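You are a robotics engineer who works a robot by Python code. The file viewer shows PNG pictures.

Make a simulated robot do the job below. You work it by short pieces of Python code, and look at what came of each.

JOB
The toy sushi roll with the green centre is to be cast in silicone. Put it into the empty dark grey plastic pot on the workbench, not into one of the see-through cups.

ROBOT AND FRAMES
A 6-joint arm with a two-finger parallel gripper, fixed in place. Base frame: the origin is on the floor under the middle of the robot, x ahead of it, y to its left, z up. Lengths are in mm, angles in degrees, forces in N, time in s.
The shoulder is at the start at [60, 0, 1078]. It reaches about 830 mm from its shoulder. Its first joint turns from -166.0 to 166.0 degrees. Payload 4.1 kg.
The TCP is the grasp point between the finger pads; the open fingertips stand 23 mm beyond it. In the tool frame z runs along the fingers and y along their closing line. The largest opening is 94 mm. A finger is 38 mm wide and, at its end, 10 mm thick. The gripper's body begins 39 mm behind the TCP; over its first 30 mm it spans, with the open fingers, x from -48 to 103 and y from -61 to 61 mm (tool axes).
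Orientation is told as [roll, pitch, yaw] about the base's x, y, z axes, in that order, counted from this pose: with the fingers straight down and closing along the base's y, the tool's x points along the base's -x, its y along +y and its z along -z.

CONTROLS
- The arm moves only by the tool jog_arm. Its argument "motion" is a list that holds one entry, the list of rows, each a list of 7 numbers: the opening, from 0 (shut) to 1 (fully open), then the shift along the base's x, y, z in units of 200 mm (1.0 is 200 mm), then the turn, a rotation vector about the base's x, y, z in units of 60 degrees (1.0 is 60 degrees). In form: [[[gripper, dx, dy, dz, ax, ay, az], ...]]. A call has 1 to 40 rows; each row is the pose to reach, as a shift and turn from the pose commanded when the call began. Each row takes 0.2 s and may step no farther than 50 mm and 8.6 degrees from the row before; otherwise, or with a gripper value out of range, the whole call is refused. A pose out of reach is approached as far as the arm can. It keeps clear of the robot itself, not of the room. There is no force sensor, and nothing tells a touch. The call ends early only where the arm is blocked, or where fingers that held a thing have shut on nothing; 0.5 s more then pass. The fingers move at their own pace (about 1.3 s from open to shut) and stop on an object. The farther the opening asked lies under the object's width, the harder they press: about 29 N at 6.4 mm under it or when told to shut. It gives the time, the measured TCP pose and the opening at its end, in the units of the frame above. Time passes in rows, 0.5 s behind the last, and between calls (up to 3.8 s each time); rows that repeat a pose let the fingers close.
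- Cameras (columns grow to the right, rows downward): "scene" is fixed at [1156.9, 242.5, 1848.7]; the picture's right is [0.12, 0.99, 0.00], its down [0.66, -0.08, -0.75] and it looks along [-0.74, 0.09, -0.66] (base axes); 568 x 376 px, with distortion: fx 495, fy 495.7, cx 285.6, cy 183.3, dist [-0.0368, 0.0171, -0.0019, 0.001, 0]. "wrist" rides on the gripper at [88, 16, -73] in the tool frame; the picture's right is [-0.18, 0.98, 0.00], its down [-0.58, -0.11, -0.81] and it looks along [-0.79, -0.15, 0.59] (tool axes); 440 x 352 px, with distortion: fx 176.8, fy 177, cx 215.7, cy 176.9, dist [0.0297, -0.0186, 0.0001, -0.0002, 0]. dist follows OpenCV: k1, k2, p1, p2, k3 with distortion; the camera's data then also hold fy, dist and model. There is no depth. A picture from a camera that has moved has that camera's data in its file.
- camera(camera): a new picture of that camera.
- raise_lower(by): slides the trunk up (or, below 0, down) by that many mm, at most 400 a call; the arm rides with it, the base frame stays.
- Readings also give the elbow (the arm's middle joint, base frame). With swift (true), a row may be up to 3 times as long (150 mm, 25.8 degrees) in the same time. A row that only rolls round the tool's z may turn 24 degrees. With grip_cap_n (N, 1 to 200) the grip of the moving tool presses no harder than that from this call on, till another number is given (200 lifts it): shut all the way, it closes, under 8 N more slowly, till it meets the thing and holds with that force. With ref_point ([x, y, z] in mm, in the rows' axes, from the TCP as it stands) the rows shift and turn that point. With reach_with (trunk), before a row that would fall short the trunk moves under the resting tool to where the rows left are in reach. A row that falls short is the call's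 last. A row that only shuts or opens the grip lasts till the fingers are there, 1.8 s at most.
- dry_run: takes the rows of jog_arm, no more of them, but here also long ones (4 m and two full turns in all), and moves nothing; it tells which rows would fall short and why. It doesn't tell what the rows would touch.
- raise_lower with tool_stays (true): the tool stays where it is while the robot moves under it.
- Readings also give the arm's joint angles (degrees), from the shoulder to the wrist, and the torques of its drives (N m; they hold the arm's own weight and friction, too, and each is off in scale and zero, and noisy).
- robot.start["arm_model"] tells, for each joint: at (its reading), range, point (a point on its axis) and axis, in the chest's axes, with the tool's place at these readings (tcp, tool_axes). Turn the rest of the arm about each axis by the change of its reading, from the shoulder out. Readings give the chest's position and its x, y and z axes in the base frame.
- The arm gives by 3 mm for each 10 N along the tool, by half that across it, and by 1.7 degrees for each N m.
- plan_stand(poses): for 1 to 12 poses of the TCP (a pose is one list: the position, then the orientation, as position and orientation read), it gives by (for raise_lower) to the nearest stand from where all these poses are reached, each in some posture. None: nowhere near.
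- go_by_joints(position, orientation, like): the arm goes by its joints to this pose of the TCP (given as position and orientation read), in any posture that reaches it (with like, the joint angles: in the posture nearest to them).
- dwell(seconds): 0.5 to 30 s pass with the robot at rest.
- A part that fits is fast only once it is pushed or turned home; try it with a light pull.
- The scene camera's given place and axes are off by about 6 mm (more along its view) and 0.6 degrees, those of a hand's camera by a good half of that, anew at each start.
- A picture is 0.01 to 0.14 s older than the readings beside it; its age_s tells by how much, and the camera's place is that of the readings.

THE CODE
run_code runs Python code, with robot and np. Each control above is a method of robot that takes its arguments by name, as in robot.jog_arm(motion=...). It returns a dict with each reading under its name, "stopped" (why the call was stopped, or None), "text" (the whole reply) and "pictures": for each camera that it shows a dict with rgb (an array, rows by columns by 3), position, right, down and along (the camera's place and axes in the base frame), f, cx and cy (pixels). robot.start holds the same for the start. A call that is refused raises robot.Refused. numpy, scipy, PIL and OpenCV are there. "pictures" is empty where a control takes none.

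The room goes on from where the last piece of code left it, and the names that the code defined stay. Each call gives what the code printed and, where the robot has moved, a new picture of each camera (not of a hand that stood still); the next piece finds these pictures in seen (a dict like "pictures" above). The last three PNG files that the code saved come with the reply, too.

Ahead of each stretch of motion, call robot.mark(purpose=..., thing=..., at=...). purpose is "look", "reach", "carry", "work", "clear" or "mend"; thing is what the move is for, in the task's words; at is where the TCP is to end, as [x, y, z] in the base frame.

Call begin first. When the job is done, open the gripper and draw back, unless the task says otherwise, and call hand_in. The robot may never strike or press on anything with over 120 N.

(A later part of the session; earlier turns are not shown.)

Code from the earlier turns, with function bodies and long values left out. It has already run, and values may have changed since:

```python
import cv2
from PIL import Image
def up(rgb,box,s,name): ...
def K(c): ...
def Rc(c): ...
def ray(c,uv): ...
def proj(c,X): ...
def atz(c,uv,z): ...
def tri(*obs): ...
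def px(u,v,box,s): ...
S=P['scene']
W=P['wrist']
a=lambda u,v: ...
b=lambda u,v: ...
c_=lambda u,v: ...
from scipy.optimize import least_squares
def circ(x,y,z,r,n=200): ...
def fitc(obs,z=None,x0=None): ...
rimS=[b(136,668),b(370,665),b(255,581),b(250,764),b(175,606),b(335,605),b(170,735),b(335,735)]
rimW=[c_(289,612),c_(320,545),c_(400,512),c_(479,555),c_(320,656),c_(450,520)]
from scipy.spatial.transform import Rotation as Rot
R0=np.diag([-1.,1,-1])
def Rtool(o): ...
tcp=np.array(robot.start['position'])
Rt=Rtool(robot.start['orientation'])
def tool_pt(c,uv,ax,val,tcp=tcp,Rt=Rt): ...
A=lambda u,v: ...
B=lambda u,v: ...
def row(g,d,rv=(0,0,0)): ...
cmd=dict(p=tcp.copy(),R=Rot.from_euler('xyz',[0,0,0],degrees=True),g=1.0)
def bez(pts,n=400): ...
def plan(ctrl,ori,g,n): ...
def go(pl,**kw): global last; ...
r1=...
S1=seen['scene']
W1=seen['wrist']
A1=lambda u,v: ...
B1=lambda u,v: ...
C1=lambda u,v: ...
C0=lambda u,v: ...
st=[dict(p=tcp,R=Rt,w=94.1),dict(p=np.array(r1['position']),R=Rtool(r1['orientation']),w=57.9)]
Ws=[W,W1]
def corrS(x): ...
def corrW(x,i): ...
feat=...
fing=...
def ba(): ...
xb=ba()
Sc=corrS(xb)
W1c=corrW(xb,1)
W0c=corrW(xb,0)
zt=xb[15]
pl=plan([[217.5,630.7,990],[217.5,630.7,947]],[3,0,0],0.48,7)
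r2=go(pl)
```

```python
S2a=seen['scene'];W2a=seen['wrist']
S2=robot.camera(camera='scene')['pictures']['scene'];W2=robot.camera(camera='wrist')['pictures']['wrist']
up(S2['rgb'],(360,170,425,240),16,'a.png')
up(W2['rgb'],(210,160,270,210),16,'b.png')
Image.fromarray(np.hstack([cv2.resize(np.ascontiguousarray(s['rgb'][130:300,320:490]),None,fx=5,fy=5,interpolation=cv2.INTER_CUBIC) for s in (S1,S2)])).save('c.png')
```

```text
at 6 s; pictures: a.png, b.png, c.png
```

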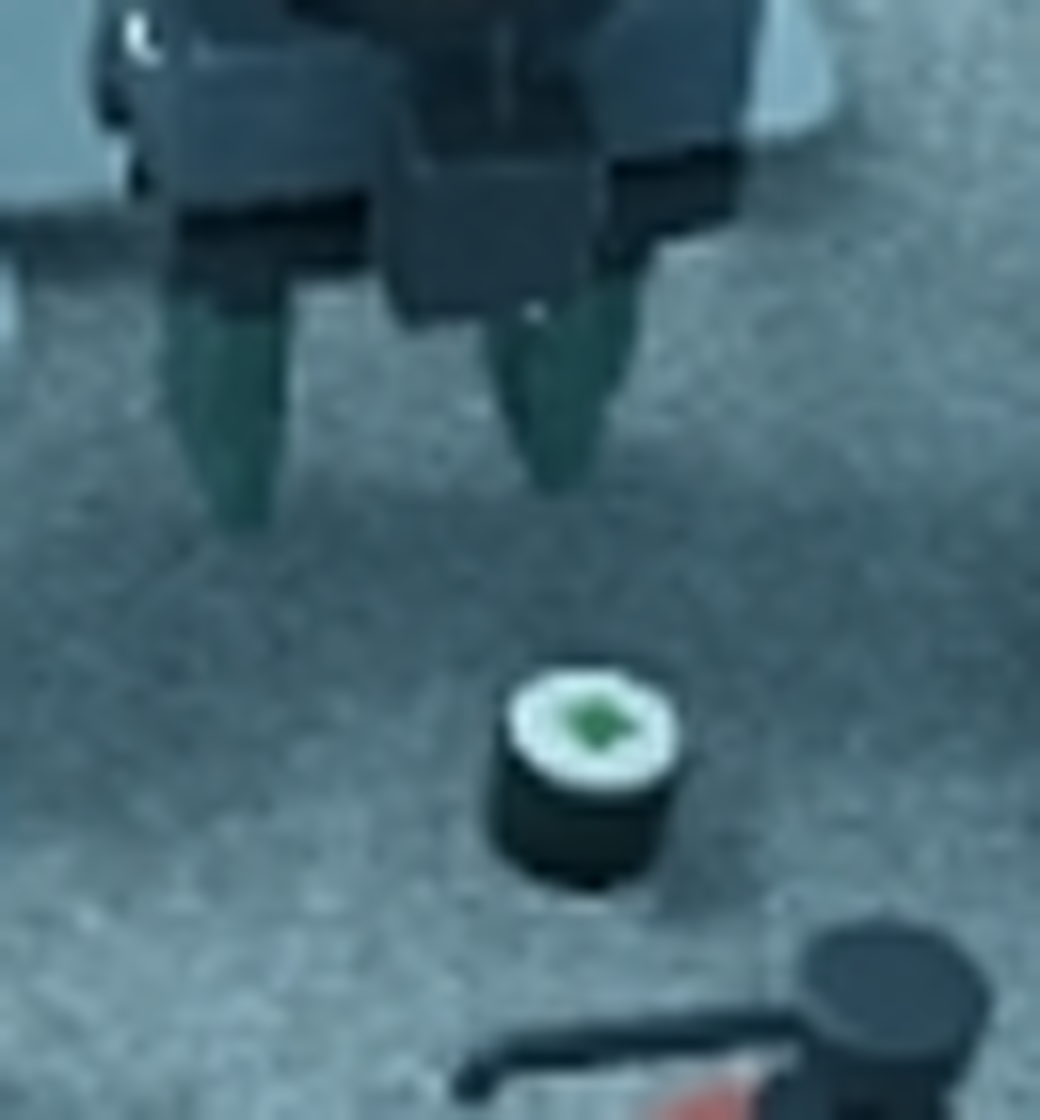

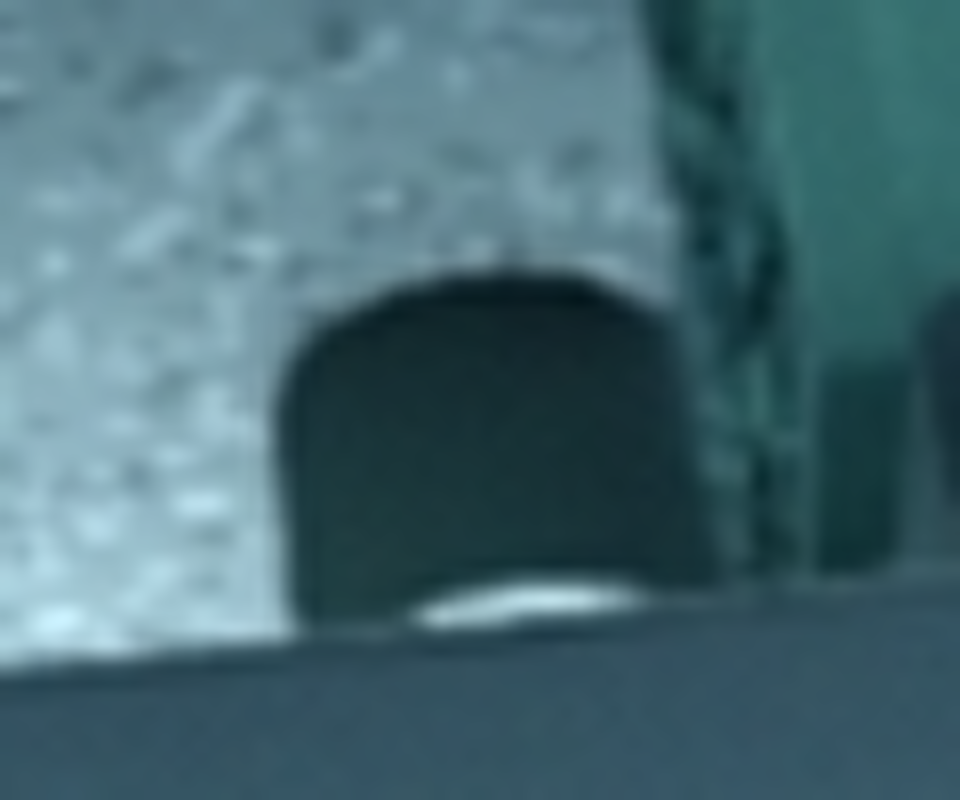

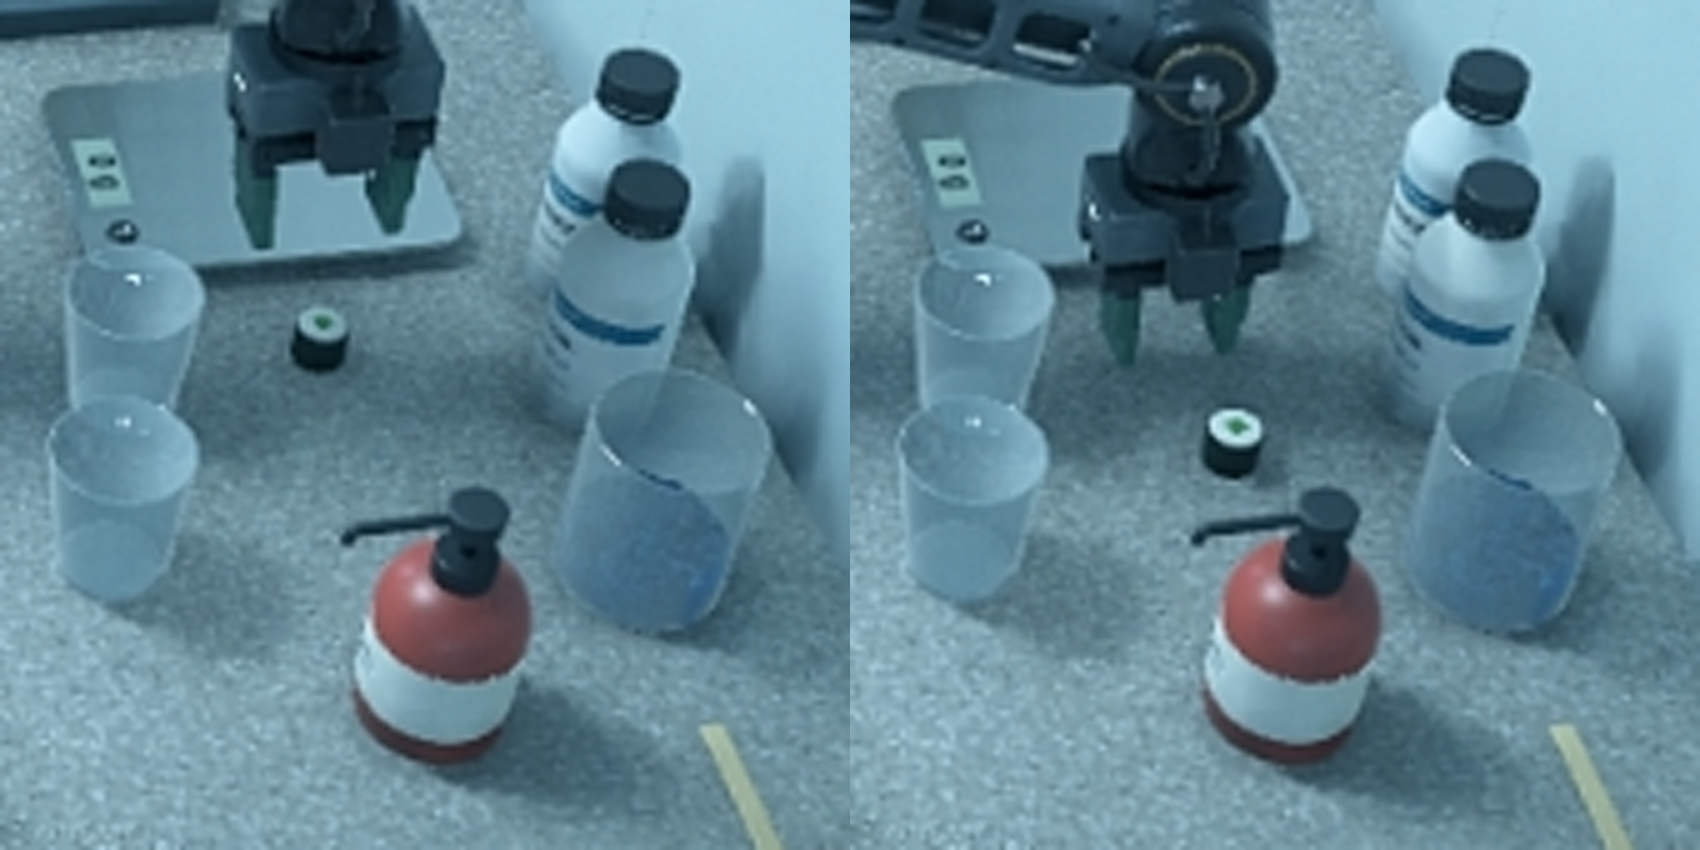

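```python
st.append(dict(p=np.array(r2['position']),R=Rtool(r2['orientation']),w=43.9));Ws.append(W2)
W2c=corrW(xb,2)
A2=lambda u,v:px(u,v,(360,170),16);B2=lambda u,v:px(u,v,(210,160),16)
G=atz(Sc,A2(596,724),933.9);print(G)
print(fitc([(W2c,B2(*u)) for u in [(277,400),(310,335),(400,288),(510,268),(600,277),(665,310)]],909.5,[280,640,14]))
u=np.array([G[0]-58,G[1]+1]);D=np.linalg.norm(u);u/=D;print(D,u)
for L in (6,8,10,12):
    rv=np.array([u[1],-u[0],0])*L
    ori=Rot.from_rotvec(rv,degrees=True).as_euler('xyz',degrees=True)
    for z in (947,975):
        pl=plan([[G[0],G[1]-2,z]],ori,.5,1);print(L,ori.round(1),z,robot.dry_run(motion=[pl[0]])['text'])
print('beaker',fitc([(Sc,a(*v)) for v in [(1316,648),(1421,655),(1365,612),(1370,688)]],1010,[380,740,42]))
```

```text
[299.23423632 643.08037778 933.9       ]
(array([-130892.6,  -17840.3,  132477.6]), array([ 5.2, -1.5, -4.4, -3.8, -0.5,  5. ]))
687.7743015070807 [0.35074622 0.93647055]
6 [ 5.6 -2.1 -0.1] 947 would fall short: row 1 (row 1: the arm is stretched; short by 42.0 mm and 2.0 degrees; no clear posture reaches the last pose from here; it does with the tool turned by [30.0, 0.0, 1.0] degrees about the base axes; with reach_with the robot looks for a place from which the rows are in reach)
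6 [ 5.6 -2.1 -0.1] 975 would fall short: row 1 (row 1: the arm is stretched; short by 44.0 mm and 1.0 degrees; no clear posture reaches the last pose from here; it does with the tool turned by [30.0, 0.0, 1.0] degrees about the base axes; with reach_with the robot looks for a place from which the rows are in reach)
8 [ 7.5 -2.8 -0.2] 947 would fall short: row 1 (row 1: the arm is stretched; short by 31.0 mm and 2.0 degrees; no clear posture reaches the last pose from here; it does with the tool turned by [30.0, 0.0, 1.0] degrees about the base axes; with reach_with the robot looks for a place from which the rows are in reach)
8 [ 7.5 -2.8 -0.2] 975 would fall short: row 1 (row 1: the arm is stretched; short by 34.0 mm and 2.0 degrees; no clear posture reaches the last pose from here; it does with the tool turned by [30.0, 0.0, 1.0] degrees about the base axes; with reach_with the robot looks for a place from which the rows are in reach)
10 [ 9.4 -3.5 -0.3] 947 every row is in reach
10 [ 9.4 -3.5 -0.3] 975 would fall short: row 1 (row 1: the arm is stretched; short by 12.0 mm and 1.0 degrees; the last pose is in reach with the trunk moved by 50.0 mm; with reach_with the robot looks for a place from which the rows are in reach)
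12 [11.3 -4.2 -0.4] 947 every row is in reach
12 [11.3 -4.2 -0.4] 975 every row is in reach
beaker (array([393.6, 747.1,  41.9]), array([-1. , -1. ,  0.9,  1.1]))
at 6 s; pictures: scene, wrist
```

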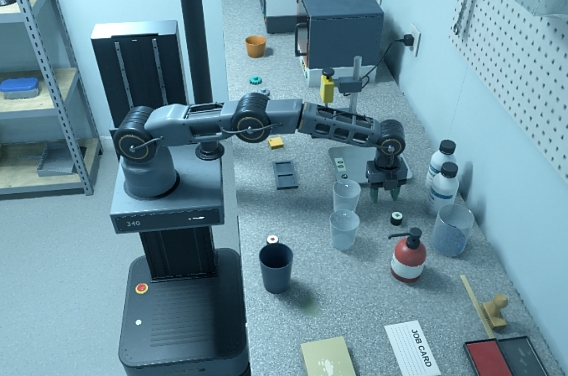

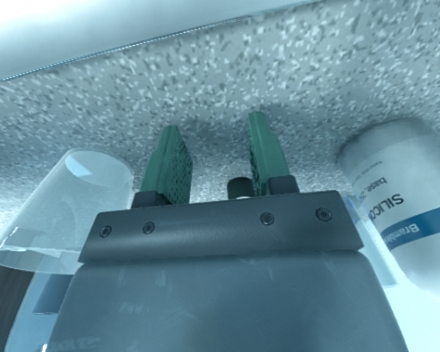

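```python
print(fitc([(W2c,B2(*u)) for u in [(277,400),(310,335),(400,288),(510,268),(600,277),(665,310)]],909.5,[300,643,14]))
print('front edge',atz(W2c,B2(510,268),909.5),'top edge',atz(W2c,B2(550,581),933.9))
cup1=fitc([(Sc,b(*u)) for u in [(657,200),(846,203),(750,137),(750,266)]]+[(W1c,B1(*u)) for u in [(234,560),(380,480),(560,527),(300,655)]],None,[240,520,35,990]);print(cup1)
ori=[2,-15,35];Rg=Rtool(ori)
Tg=np.array([G[0],G[1],928.])-17.3*Rg[:,2];Th=Tg-30*Rg[:,2];print(Tg,Th)
pl=plan([[222,629,985],Th],ori,0.54,9)
print(pl[1].round(0));print(robot.dry_run(motion=[pl[0]])['text'])
print(robot.dry_run(motion=[plan([Tg],ori,.5,1)[0]])['text'])
for q in [(88,16,-73),(103,0,-55),(32,-50,-39),(-48,-20,-39),(-32,-50,-39)]:
    X=Tg+Rg@np.array(q);print(q,X.round(0),'to cup edge',round(np.linalg.norm(X[:2]-cup1[0][:2])-36))
```

```text
(array([299. , 643.7,  14.5]), array([-0.1,  0.2, -0.1, -0.1,  0. ,  0. ]))
front edge [284.90464268 646.62913425 909.5       ] top edge [283.5647997  645.78507222 933.9       ]
(array([240.6, 519. ,  35.7, 989.4]), array([-1.7, -0.3, -0.8,  0.2,  0.4,  0.9,  0.1,  1.2]))
[295.91496371 640.01914163 944.7003372 ] [290.15899964 634.71063964 973.66045951]
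[[218. 631. 950.]
 [220. 630. 958.]
 [227. 630. 967.]
 [240. 631. 973.]
 [254. 632. 976.]
 [268. 633. 976.]
 [279. 634. 975.]
 [287. 634. 974.]
 [290. 635. 974.]]
every row is in reach
every row is in reach
(88, 16, -73) [203. 591. 993.] to cup edge 46
(103, 0, -55) [204. 573. 971.] to cup edge 29
(32, -50, -39) [292. 575. 972.] to cup edge 40
(-48, -20, -39) [338. 643. 994.] to cup edge 122
(-32, -50, -39) [343. 610. 989.] to cup edge 101
at 6 s; pictures: scene, wrist
```

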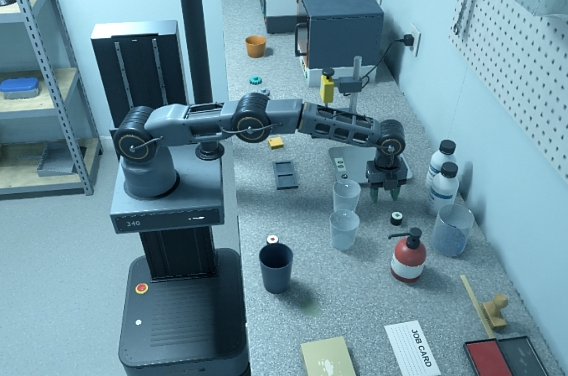

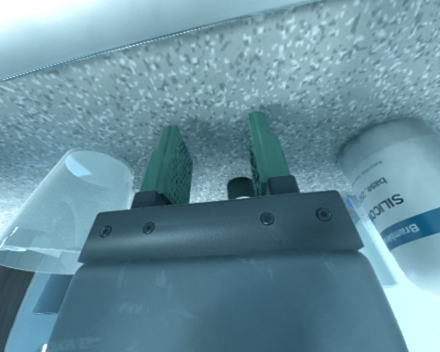

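```python
robot.mark(purpose='mend',thing='toy sushi roll with the green centre',at=Th.round(1).tolist())
r3=go(pl)
S3=r3['pictures']['scene'] if 'scene' in r3['pictures'] else robot.camera(camera='scene')['pictures']['scene']
W3=robot.camera(camera='wrist')['pictures']['wrist']
st.append(dict(p=np.array(r3['position']),R=Rtool(r3['orientation']),w=r3['gripper_width']));Ws.append(W3);W3c=corrW(xb,3)
print(proj(W3c,G))
up(W3['rgb'],(150,80,290,210),8,'a.png');up(S3['rgb'],(320,130,490,300),6,'b.png')
```

```text
time_s: 8.4
position: [292.7, 636.7, 975.0]
orientation: [1.9, -14.9, 35.2]
gripper_width: 49.7
joint angles: [-71.9, 65.3, 0.0, 36.0, -8.0, 65.7, 38.9]
joint torques: [-0.3, -28.05, -0.13, -7.83, -0.26, -0.16, 0.05]
elbow: [149.3, 283.1, 1174.6]
joints allow a turn about the tool's z of: [130.0, -210.0]
trunk travel left (down, up): [-508.0, 82.0]
chest position: [-1.8, -0.8, 1077.4]
chest axes: [[1.0, 0.0, -0.0001], [0.0, 1.0, -0.0005], [0.0001, 0.0005, 1.0]]
[[216.65961701 124.95220862]]
at 8 s; pictures: scene, wrist, a.png, b.png
```

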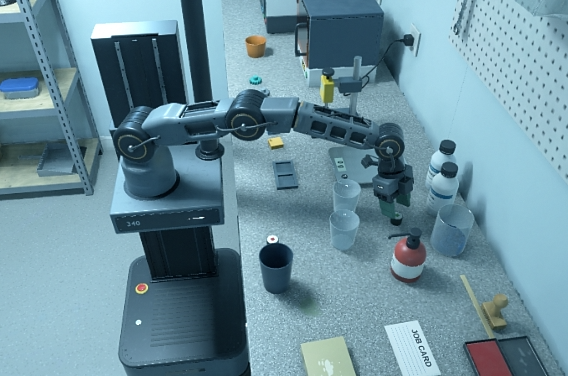

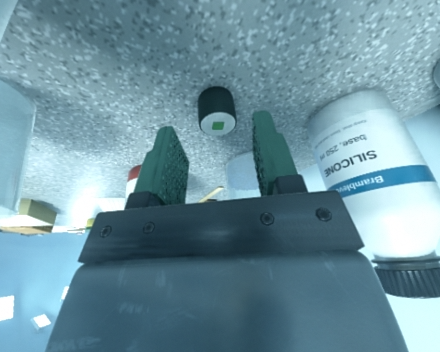

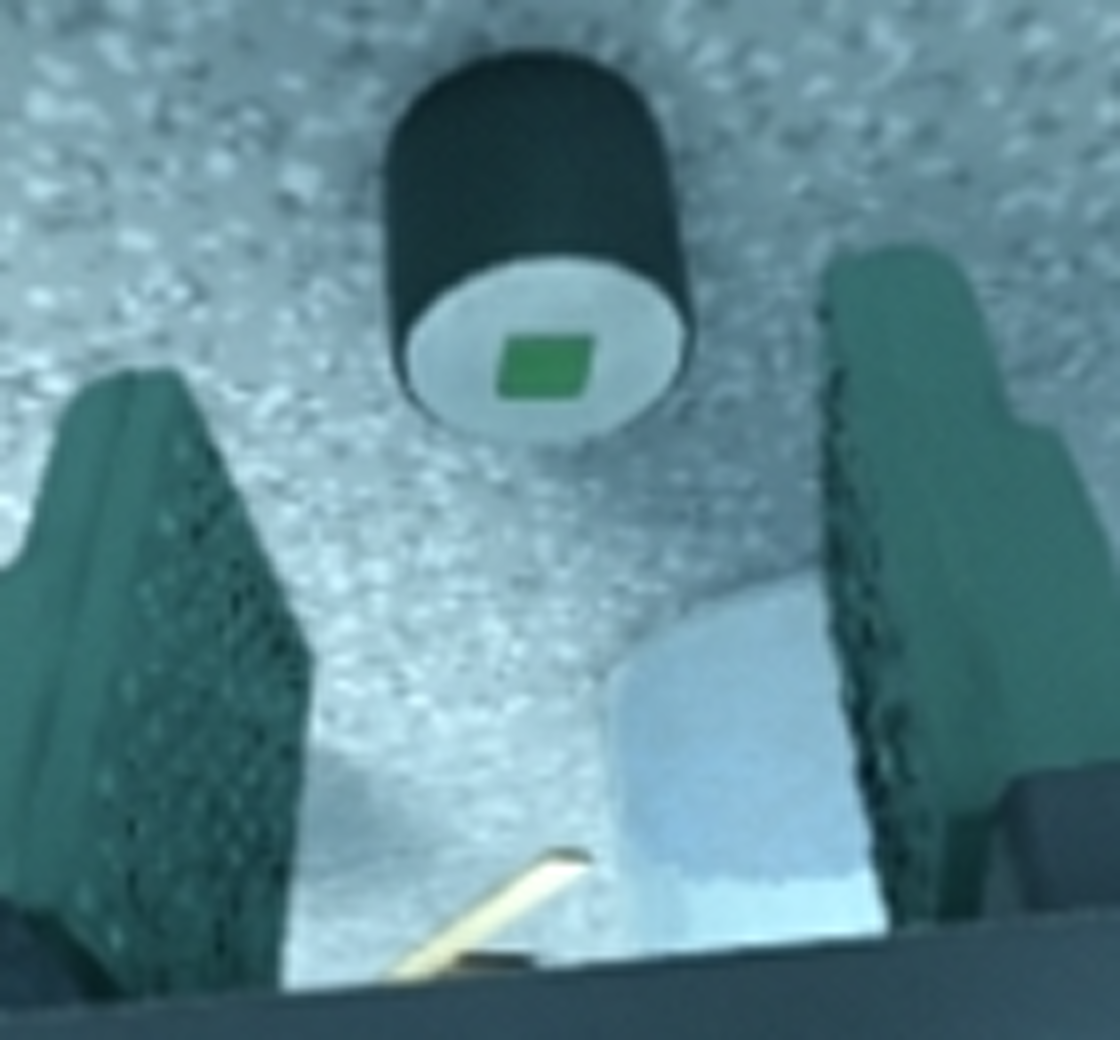

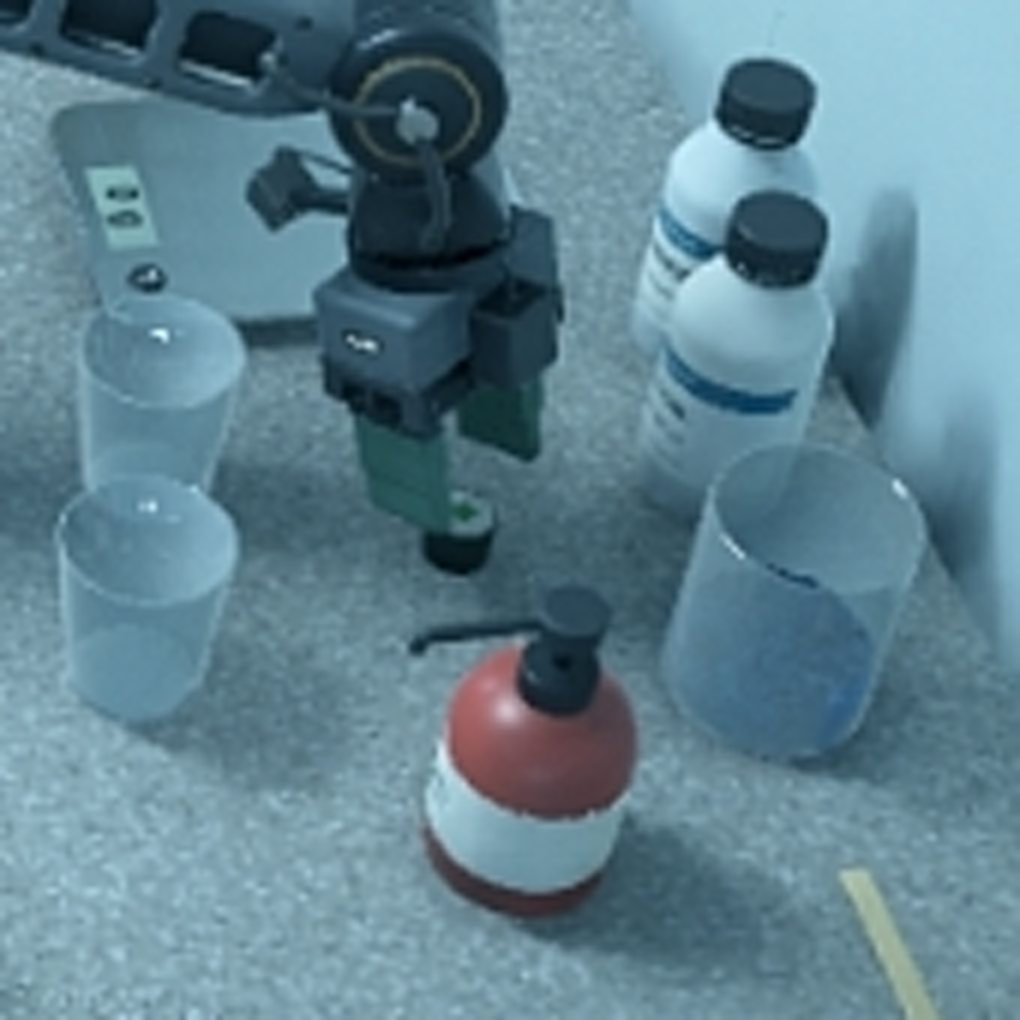

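```python
A3=lambda u,v:px(u,v,(150,80),8)
feat['green2']=[('S',A2(596,724)),(3,A3(546,366))]
xb=ba();Sc=corrS(xb);W3c=corrW(xb,3);G=xb[-3:].copy()
print(fitc([(W3c,A3(*u)) for u in [(387,165),(415,100),(470,62),(540,48),(610,70),(650,120)]],909.5,[300,643,14]))
Tg=np.array([G[0],G[1],G[2]-6.2])-17.3*Rg[:,2];print(Tg)
assert np.linalg.norm(Tg-[296,640,944.7])<4
cmd['p']=np.array(r3['position'],float)
robot.mark(purpose='reach',thing='toy sushi roll with the green centre',at=Tg.round(1).tolist())
r4=go(plan([Tg],ori,0.46,4))
W4=robot.camera(camera='wrist')['pictures']['wrist'];up(W4['rgb'],(150,80,290,210),8,'a.png')
```

```text
[ 1.17  0.11 -3.17 -0.07 -0.06 -0.39 -0.09 -0.77  1.22 -0.18 -0.33  0.
  1.04]
[ 0.2  0.  -0.6 -0.2 -0.2 -1.  -0.  -0.3  0.5 -0.7 -1.3  0.   1.  -0.2
  0.   0.1  0.  -0.3 -1.  -0.2  0.3  0.4 -0.4 -0.1  0.   0.1  0.  -0.1
  0.1  0.1  0.   0.3 -0.2 -0.1 -0.1 -2.8  1.2 -2.5  3.1 -1.4  1.5 -0.4
  2.3  0.8 -3.   1.4 -0.5  2.3 -3.3  2.7  0.  -0.   0.7  0.6  0.4  0.5
  0.6 -0.5  0.4]
green [218.  632.6 934.1]
red [338.7 314.5 935.9]
c1 [599.2 528.8 909.8]
c2 [595.8 603.1 909.7]
green2 [299.  643.9 934.2]
(array([298.6, 643.4,  13.7]), array([ 0.1, -0.1, -0.1,  0.2,  0. , -0.1]))
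[295.67117158 640.83254417 944.67512427]
time_s: 9.5
position: [292.4, 639.2, 944.1]
orientation: [1.8, -14.9, 35.0]
gripper_width: 43.7
joint angles: [-71.8, 68.7, 0.0, 34.7, -8.2, 63.7, 39.2]
joint torques: [-0.43, -29.09, -0.17, -7.54, -0.3, -0.31, 0.02]
elbow: [155.9, 289.9, 1158.6]
joints allow a turn about the tool's z of: [130.0, -210.0]
trunk travel left (down, up): [-508.0, 82.0]
chest position: [-2.0, -1.2, 1077.4]
chest axes: [[1.0, 0.0, 0.0001], [0.0, 1.0, -0.0001], [-0.0001, 0.0001, 1.0]]
at 10 s; pictures: scene, wrist, a.png
```

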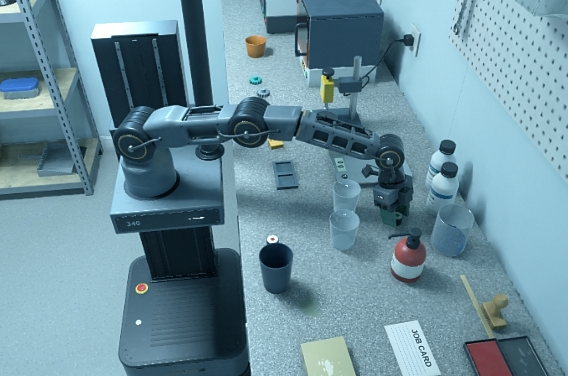

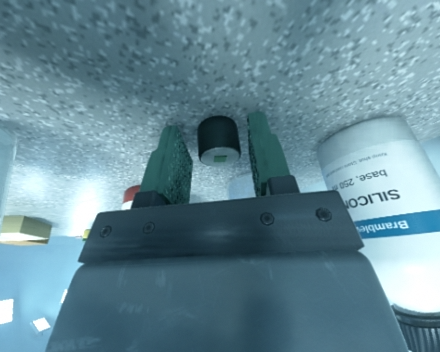

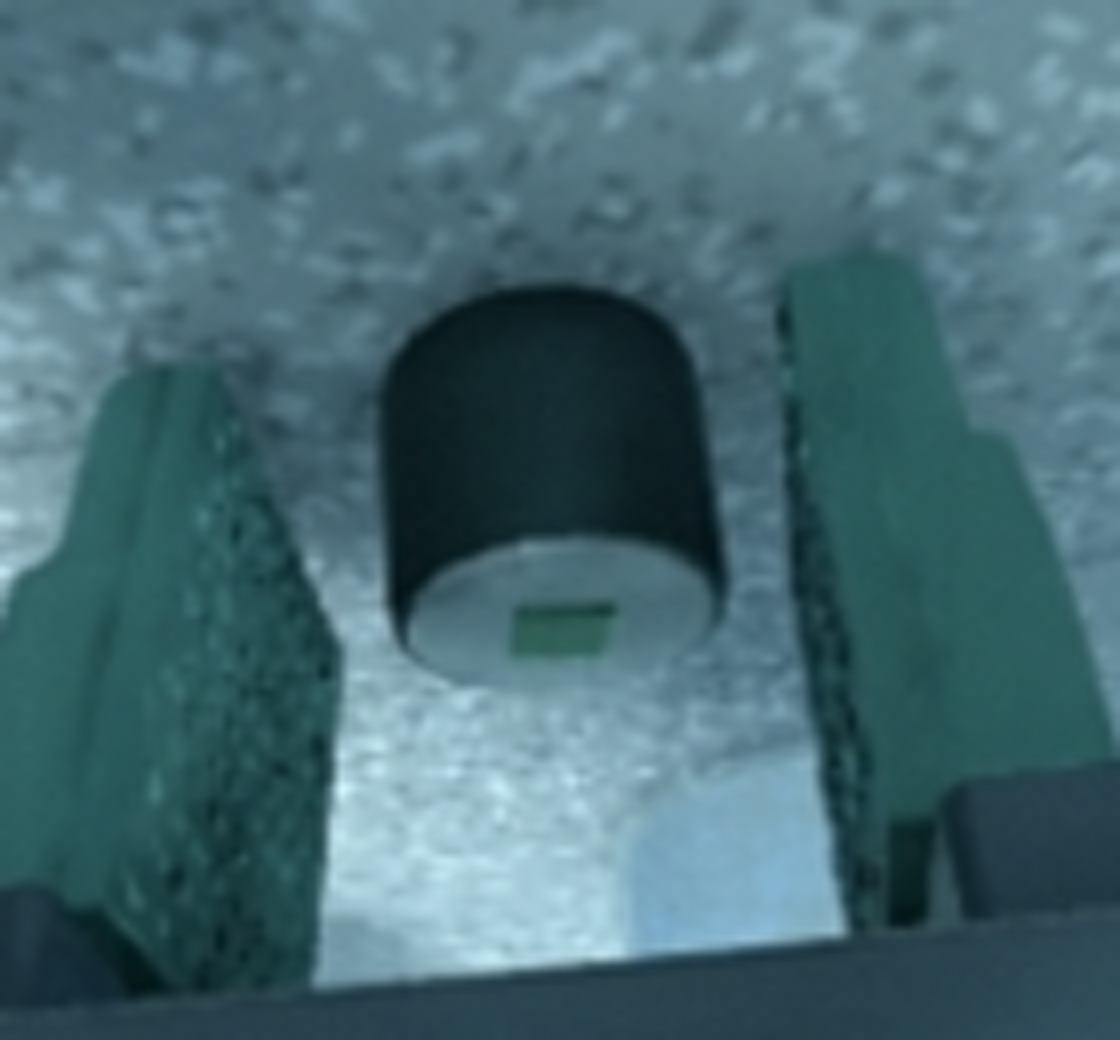

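```python
cmd['p']=Th+Tg-np.array(r3['position'])
dd=np.array([2.5,1.8,0.5])
r5=robot.jog_arm(motion=[[row(0.40,dd),row(0,dd)]],grip_cap_n=12);print(r5['text'])
cmd['p']=cmd['p']+dd;cmd['g']=0;print(cmd['p'])
W5=robot.camera(camera='wrist')['pictures']['wrist'];up(W5['rgb'],(150,80,290,210),8,'a.png')
```

```text
time_s: 11.2
position: [296.3, 641.4, 945.1]
orientation: [2.1, -15.1, 35.0]
gripper_width: 28.5
joint angles: [-71.6, 69.5, 0.0, 33.2, -8.0, 64.1, 39.0]
joint torques: [-0.18, -28.05, -0.04, -7.91, -0.24, -0.17, -0.02]
elbow: [156.5, 291.7, 1155.1]
joints allow a turn about the tool's z of: [130.0, -210.0]
trunk travel left (down, up): [-508.0, 82.0]
chest position: [-1.9, -1.1, 1077.4]
chest axes: [[1.0, 0.0, 0.0], [0.0, 1.0, -0.0002], [0.0, 0.0002, 1.0]]
[295.63017123 640.64318381 943.83558378]
at 11 s; pictures: scene, wrist, a.png
```

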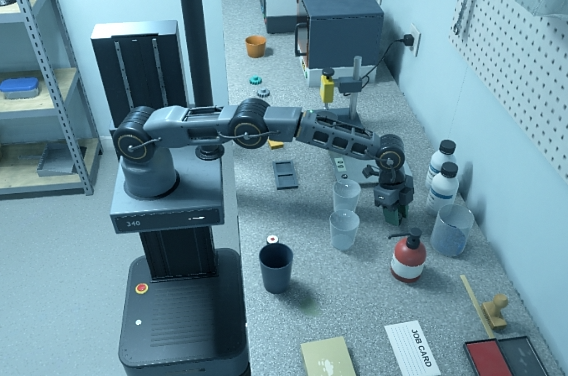

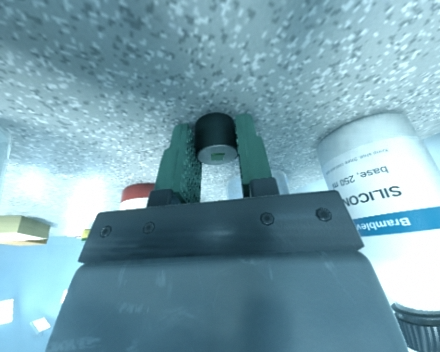

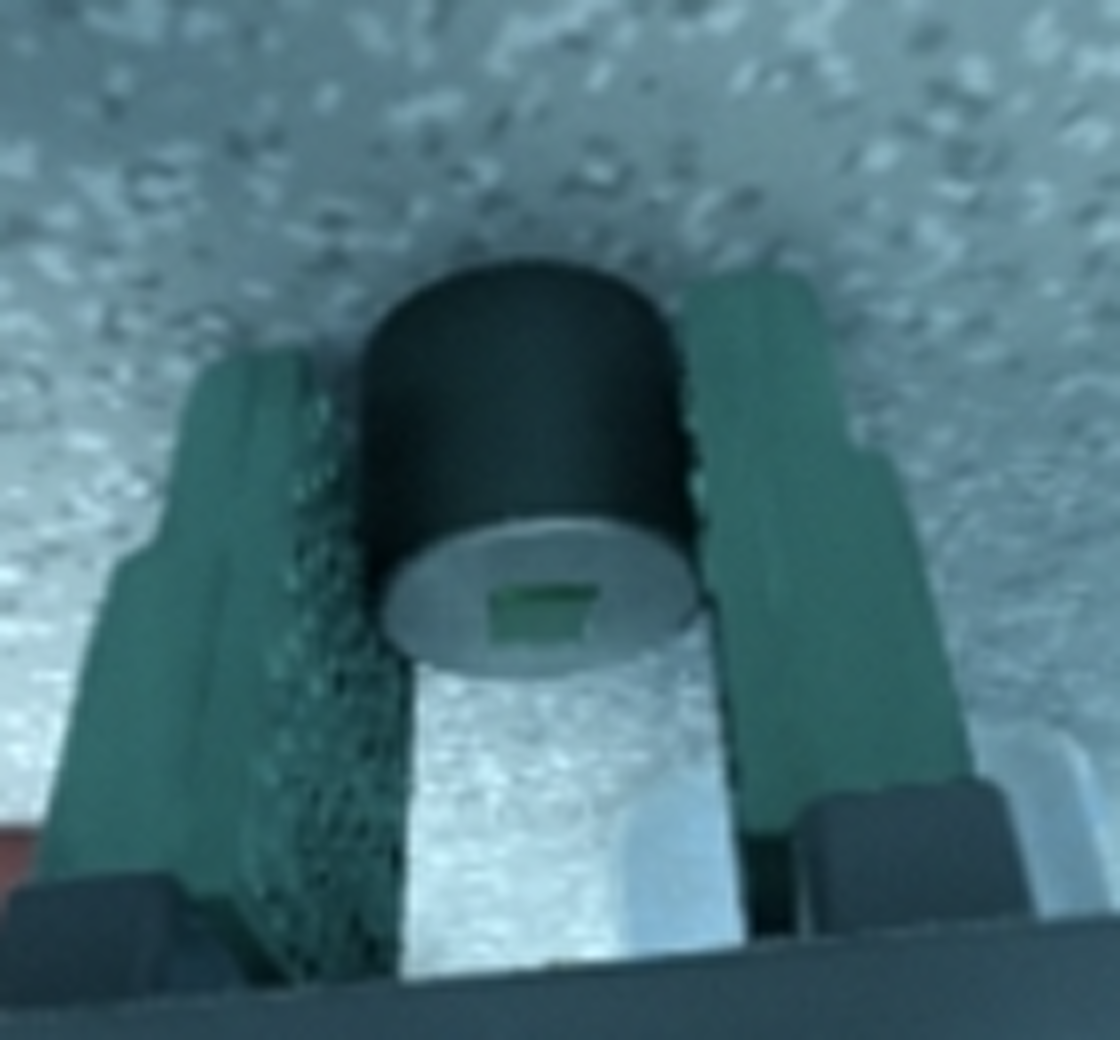

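```python
orp=[0,-5,35]
pl=plan([[284,628,1085],[295,570,1135],[430,350,1115],[454.5,310,1075]],orp,0,20)
print(robot.dry_run(motion=[pl[0]])['text'])
obs={'cup1':(240.6,519,36,990),'cup2':(349,488,36,991),'soap':(470,612,45,1075),'noz':(476,560,12,1065),'bottle':(262,768,35,1075),'pot':(456,311,37,1010)}
def dist(X,o):
    h=max(0,np.hypot(X[0]-o[0],X[1]-o[1])-o[2]);v=max(0,X[2]-o[3]);return np.hypot(h,v)
Q=np.array([(x,y,z) for x in(-19,19) for y in(-25,25) for z in (23,)]+[(x,y,40) for x in(-15,18) for y in (-14,14)]+[(x,y,-39) for x in(-48,32) for y in(-50,50)]+[(103,0,-55),(103,31,-55),(73,0,-55)])
for r_,p in zip(pl[0],pl[1]):
    R=(Rot.from_rotvec(np.array(r_[4:])*60,degrees=True)*cmd['R']).as_matrix()@R0
    print(p.round(0),{k:round(min(dist(X,o) for X in p+Q@R.T)) for k,o in obs.items()})
```

```text
every row is in reach
[295. 640. 947.] {'cup1': 30, 'cup2': 68, 'soap': 70, 'noz': 123, 'bottle': 41, 'pot': 274}
[295. 639. 957.] {'cup1': 30, 'cup2': 68, 'soap': 71, 'noz': 123, 'bottle': 41, 'pot': 274}
[294. 637. 972.] {'cup1': 30, 'cup2': 67, 'soap': 72, 'noz': 123, 'bottle': 43, 'pot': 272}
[293. 633. 992.] {'cup1': 40, 'cup2': 71, 'soap': 72, 'noz': 122, 'bottle': 46, 'pot': 270}
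[ 293.  626. 1016.] {'cup1': 59, 'cup2': 79, 'soap': 72, 'noz': 119, 'bottle': 52, 'pot': 266}
[ 295.  614. 1041.] {'cup1': 57, 'cup2': 78, 'soap': 72, 'noz': 115, 'bottle': 66, 'pot': 259}
[ 301.  595. 1064.] {'cup1': 58, 'cup2': 72, 'soap': 78, 'noz': 113, 'bottle': 93, 'pot': 248}
[ 311.  569. 1083.] {'cup1': 65, 'cup2': 63, 'soap': 89, 'noz': 112, 'bottle': 125, 'pot': 231}
[ 325.  540. 1096.] {'cup1': 73, 'cup2': 62, 'soap': 92, 'noz': 110, 'bottle': 159, 'pot': 210}
[ 340.  509. 1103.] {'cup1': 85, 'cup2': 70, 'soap': 99, 'noz': 108, 'bottle': 192, 'pot': 180}
[ 357.  479. 1107.] {'cup1': 102, 'cup2': 74, 'soap': 104, 'noz': 112, 'bottle': 226, 'pot': 151}
[ 373.  448. 1108.] {'cup1': 122, 'cup2': 75, 'soap': 116, 'noz': 117, 'bottle': 258, 'pot': 122}
[ 389.  420. 1107.] {'cup1': 146, 'cup2': 80, 'soap': 129, 'noz': 126, 'bottle': 289, 'pot': 94}
[ 405.  393. 1104.] {'cup1': 168, 'cup2': 94, 'soap': 141, 'noz': 137, 'bottle': 318, 'pot': 69}
[ 419.  369. 1099.] {'cup1': 189, 'cup2': 112, 'soap': 154, 'noz': 146, 'bottle': 344, 'pot': 51}
[ 431.  348. 1094.] {'cup1': 208, 'cup2': 129, 'soap': 168, 'noz': 157, 'bottle': 366, 'pot': 42}
[ 441.  332. 1088.] {'cup1': 223, 'cup2': 142, 'soap': 180, 'noz': 166, 'bottle': 384, 'pot': 36}
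[ 449.  319. 1082.] {'cup1': 235, 'cup2': 151, 'soap': 189, 'noz': 174, 'bottle': 397, 'pot': 31}
[ 453.  312. 1077.] {'cup1': 240, 'cup2': 157, 'soap': 194, 'noz': 179, 'bottle': 405, 'pot': 26}
[ 454.  310. 1075.] {'cup1': 241, 'cup2': 158, 'soap': 195, 'noz': 180, 'bottle': 407, 'pot': 24}
at 11 s; pictures: scene, wrist
```

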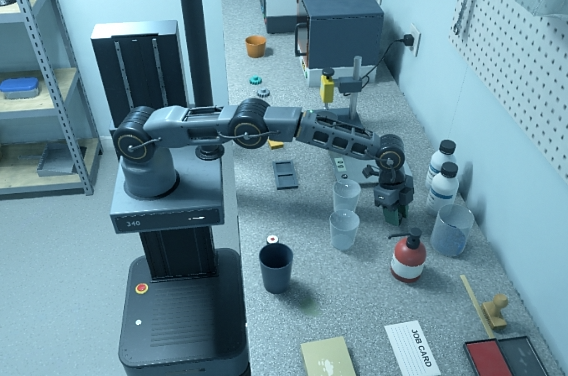

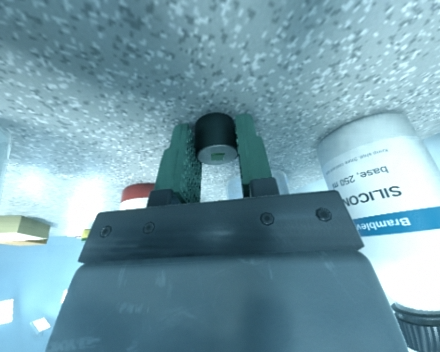

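```python
robot.mark(purpose='carry',thing='toy sushi roll with the green centre, to the dark grey plastic pot',at=[454.5,310,1075])
r6=go(pl)
S6=robot.camera(camera='scene')['pictures']['scene'];W6=robot.camera(camera='wrist')['pictures']['wrist']
st.append(dict(p=np.array(r6['position']),R=Rtool(r6['orientation']),w=r6['gripper_width']));Ws.append(W6);W6c=corrW(xb,4)
up(W6['rgb'],(150,40,290,180),8,'a.png');up(S6['rgb'],(240,195,320,300),11,'b.png')
```

```text
time_s: 15.5
position: [454.9, 311.3, 1074.2]
orientation: [0.0, -5.2, 34.9]
gripper_width: 28.5
joint angles: [-38.3, 24.2, 0.0, 88.5, -0.4, 61.9, 3.5]
joint torques: [-0.34, -19.19, 0.06, -7.28, -0.18, -0.11, -0.01]
elbow: [188.2, 99.0, 1349.7]
joints allow a turn about the tool's z of: [170.0, -170.0]
trunk travel left (down, up): [-508.0, 82.0]
chest position: [-1.9, -1.2, 1077.4]
chest axes: [[1.0, 0.0, 0.0], [0.0, 1.0, -0.0001], [0.0, 0.0001, 1.0]]
at 16 s; pictures: scene, wrist, a.png, b.png
```

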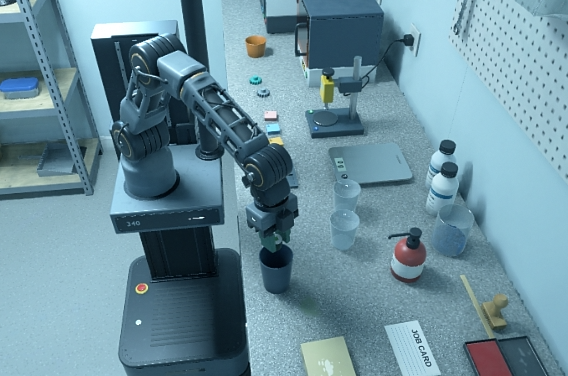

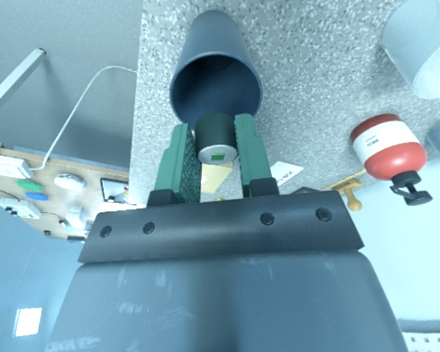

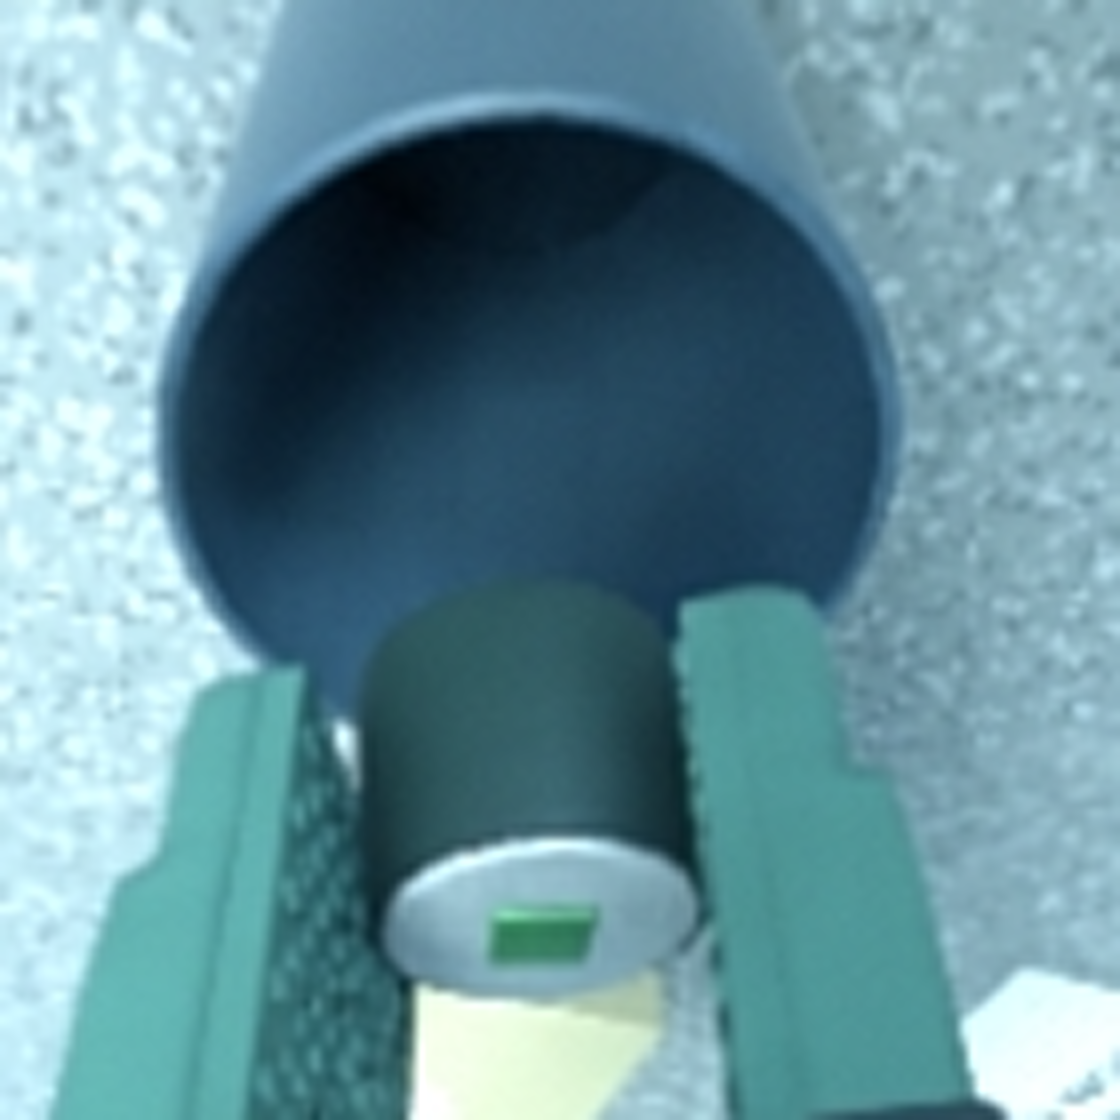

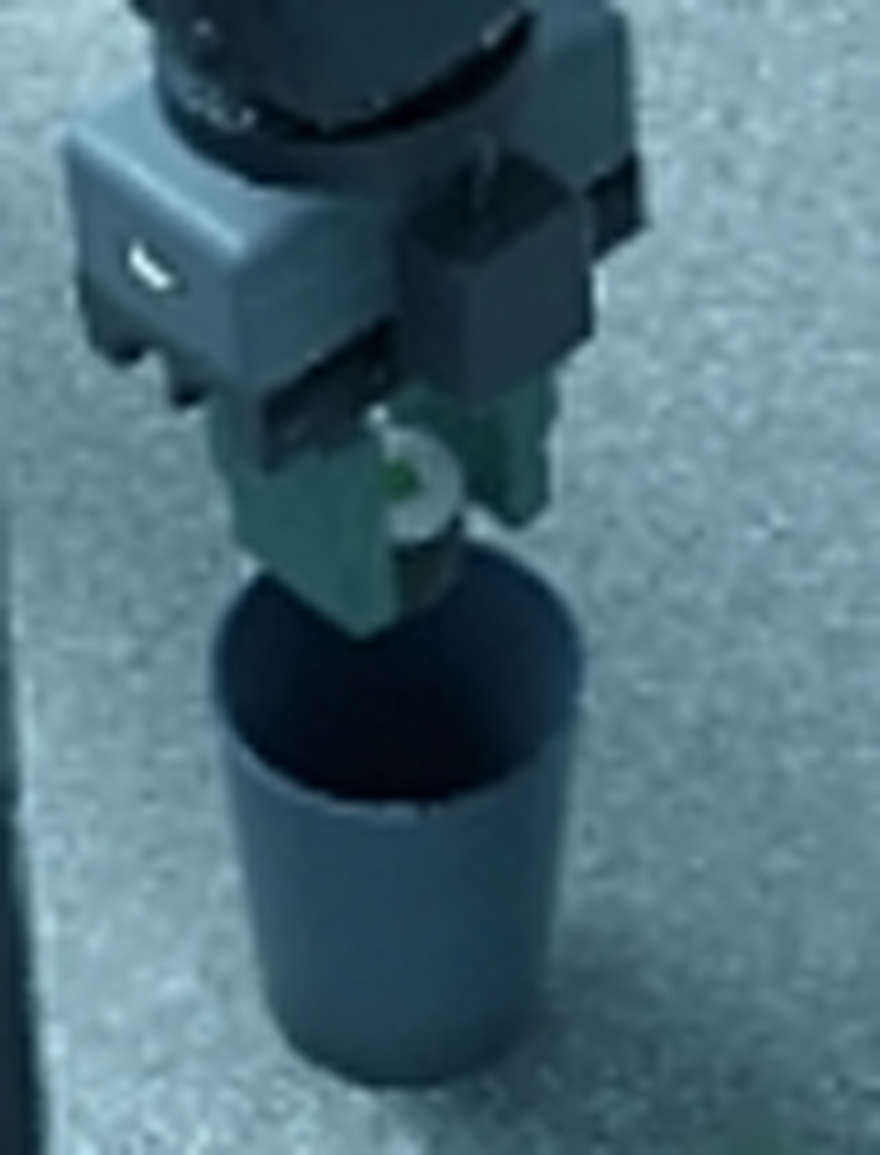

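```python
A6=lambda u,v:px(u,v,(150,40),8);B6=lambda u,v:px(u,v,(240,195),11)
inn=[(176,440),(205,305),(300,190),(420,130),(535,115),(680,145),(800,228),(865,335),(882,440),(850,570),(205,570),(265,655)]
out=[(158,430),(905,430),(535,90),(190,585),(865,585),(420,108),(680,122)]
outS=[(212,668),(588,665),(400,822),(290,785),(520,780),(550,580),(250,585)]
fo=fitc([(W6c,A6(*u)) for u in out]+[(Sc,B6(*u)) for u in outS]+[(Sc,b(255,579))],None,[455,310,37,1010]);print('outer',fo)
for z in (1005,1008,1011,fo[0][3]):
    print(z,'inner',fitc([(W6c,A6(*u)) for u in inn],z,[455,310,35]),'outW',fitc([(W6c,A6(*u)) for u in out],z,[455,310,35])[0],'outS',fitc([(Sc,B6(*u)) for u in outS]+[(Sc,b(255,579))],z,[455,310,35])[0])
p6,R6=st[4]['p'],st[4]['R']
for u in [(305,665),(197,690),(158,858),(120,882),(682,602),(812,595),(848,765),(888,772)]: print(u,tool_pt(W6c,A6(*u),0,19,p6,R6))
im=cv2.resize(np.ascontiguousarray(S6['rgb'][195:300,240:320]),None,fx=11,fy=11,interpolation=cv2.INTER_CUBIC)
for X in [p6+R6@np.array([x,y,23]) for x in(-19,19) for y in(-24.3,-14.3,14.3,24.3)]+list(circ(*fo[0][[0,1,3,2]],n=40)):
    u=(proj(Sc,X)[0]-(240,195)+.5)*11;cv2.circle(im,tuple(int(k) for k in u),3,(255,0,0),-1)
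Image.fromarray(im).save('b.png')
print('roll top',R6.T@(tri((W6c,A6(541,940)),(Sc,B6(400,482)))[0]-p6),tri((W6c,A6(541,940)),(Sc,B6(400,482))))
```

```text
outer (array([ 456.2,  311.5,   37.9, 1009.7]), array([-0.1,  0.4,  0.4,  0.8,  1. ,  0.3,  0. , -0.2, -0.7,  1.2, -1.2,
       -0.7, -0.4, -0.3, -0.4]))
1005 inner (array([459.2, 312.8,  37.5]), array([-0.3,  0. ,  0.2,  0.2,  0.1, -0. , -0.1, -0.2, -0.1,  0.2, -0.1,
        0.2])) outW [459.6 313.3  39.8] outS [452.4 311.8  37.7]
1008 inner (array([457.2, 311.8,  36.7]), array([-0.3,  0. ,  0.2,  0.2,  0.1, -0. , -0.1, -0.2, -0.1,  0.2, -0.1,
        0.2])) outW [457.6 312.3  38.9] outS [454.9 311.5  37.6]
1011 inner (array([455.2, 310.8,  35.8]), array([-0.3,  0. ,  0.2,  0.2,  0.1, -0. , -0.1, -0.2, -0.1,  0.2, -0.1,
        0.2])) outW [455.6 311.3  38. ] outS [457.4 311.3  37.4]
1009.7 inner (array([456. , 311.3,  36.2]), array([-0.3,  0. ,  0.2,  0.2,  0.1, -0. , -0.1, -0.2, -0.1,  0.2, -0.1,
        0.2])) outW [456.5 311.7  38.4] outS [456.3 311.4  37.5]
(305, 665) [ 19.  -16.8  23.5]
(197, 690) [ 19.  -25.9  22.4]
(158, 858) [ 19.  -26.3   3.2]
(120, 882) [ 19.  -28.9   1.2]
(682, 602) [19.  14.  23.7]
(812, 595) [19.  23.8 21.9]
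(848, 765) [19.  24.   2.6]
(888, 772) [19.  26.5  1.4]
roll top [-1.44759237 -0.96307416  8.96810819] (array([ 457.3,  311.8, 1065.4]), [0.1, 0.1])
at 16 s; pictures: b.png
```

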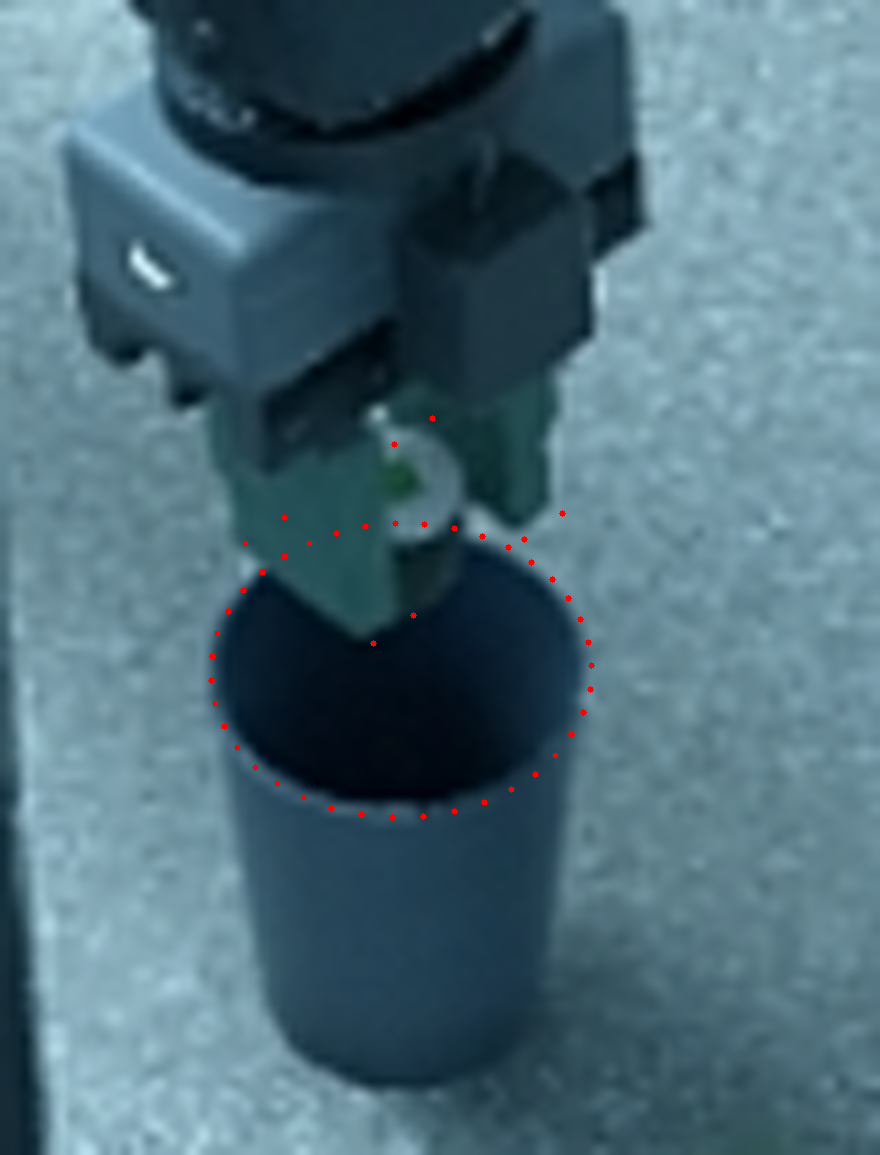

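```python
robot.mark(purpose='carry',thing='toy sushi roll with the green centre, into the dark grey plastic pot',at=[455,311.4,1018])
r7=go(plan([[455,311.4,1050],[455,311.4,1018]],[0,0,35],0,7))
S7=robot.camera(camera='scene')['pictures']['scene'];W7=robot.camera(camera='wrist')['pictures']['wrist']
st.append(dict(p=np.array(r7['position']),R=Rtool(r7['orientation']),w=r7['gripper_width']));Ws.append(W7);W7c=corrW(xb,5)
up(W7['rgb'],(145,80,295,210),8,'a.png');up(S7['rgb'],(245,220,310,300),14,'b.png')
```

```text
time_s: 17.2
position: [455.0, 311.8, 1017.6]
orientation: [0.1, -0.1, 34.9]
gripper_width: 28.5
joint angles: [-38.2, 30.8, 0.0, 88.3, 0.1, 60.7, 3.1]
joint torques: [-0.09, -21.66, -0.09, -6.81, -0.09, 0.03, -0.04]
elbow: [211.9, 119.4, 1326.6]
joints allow a turn about the tool's z of: [170.0, -170.0]
trunk travel left (down, up): [-508.0, 82.0]
chest position: [-1.8, -1.1, 1077.4]
chest axes: [[1.0, 0.0, -0.0001], [0.0, 1.0, -0.0002], [0.0001, 0.0002, 1.0]]
at 17 s; pictures: scene, wrist, a.png, b.png
```

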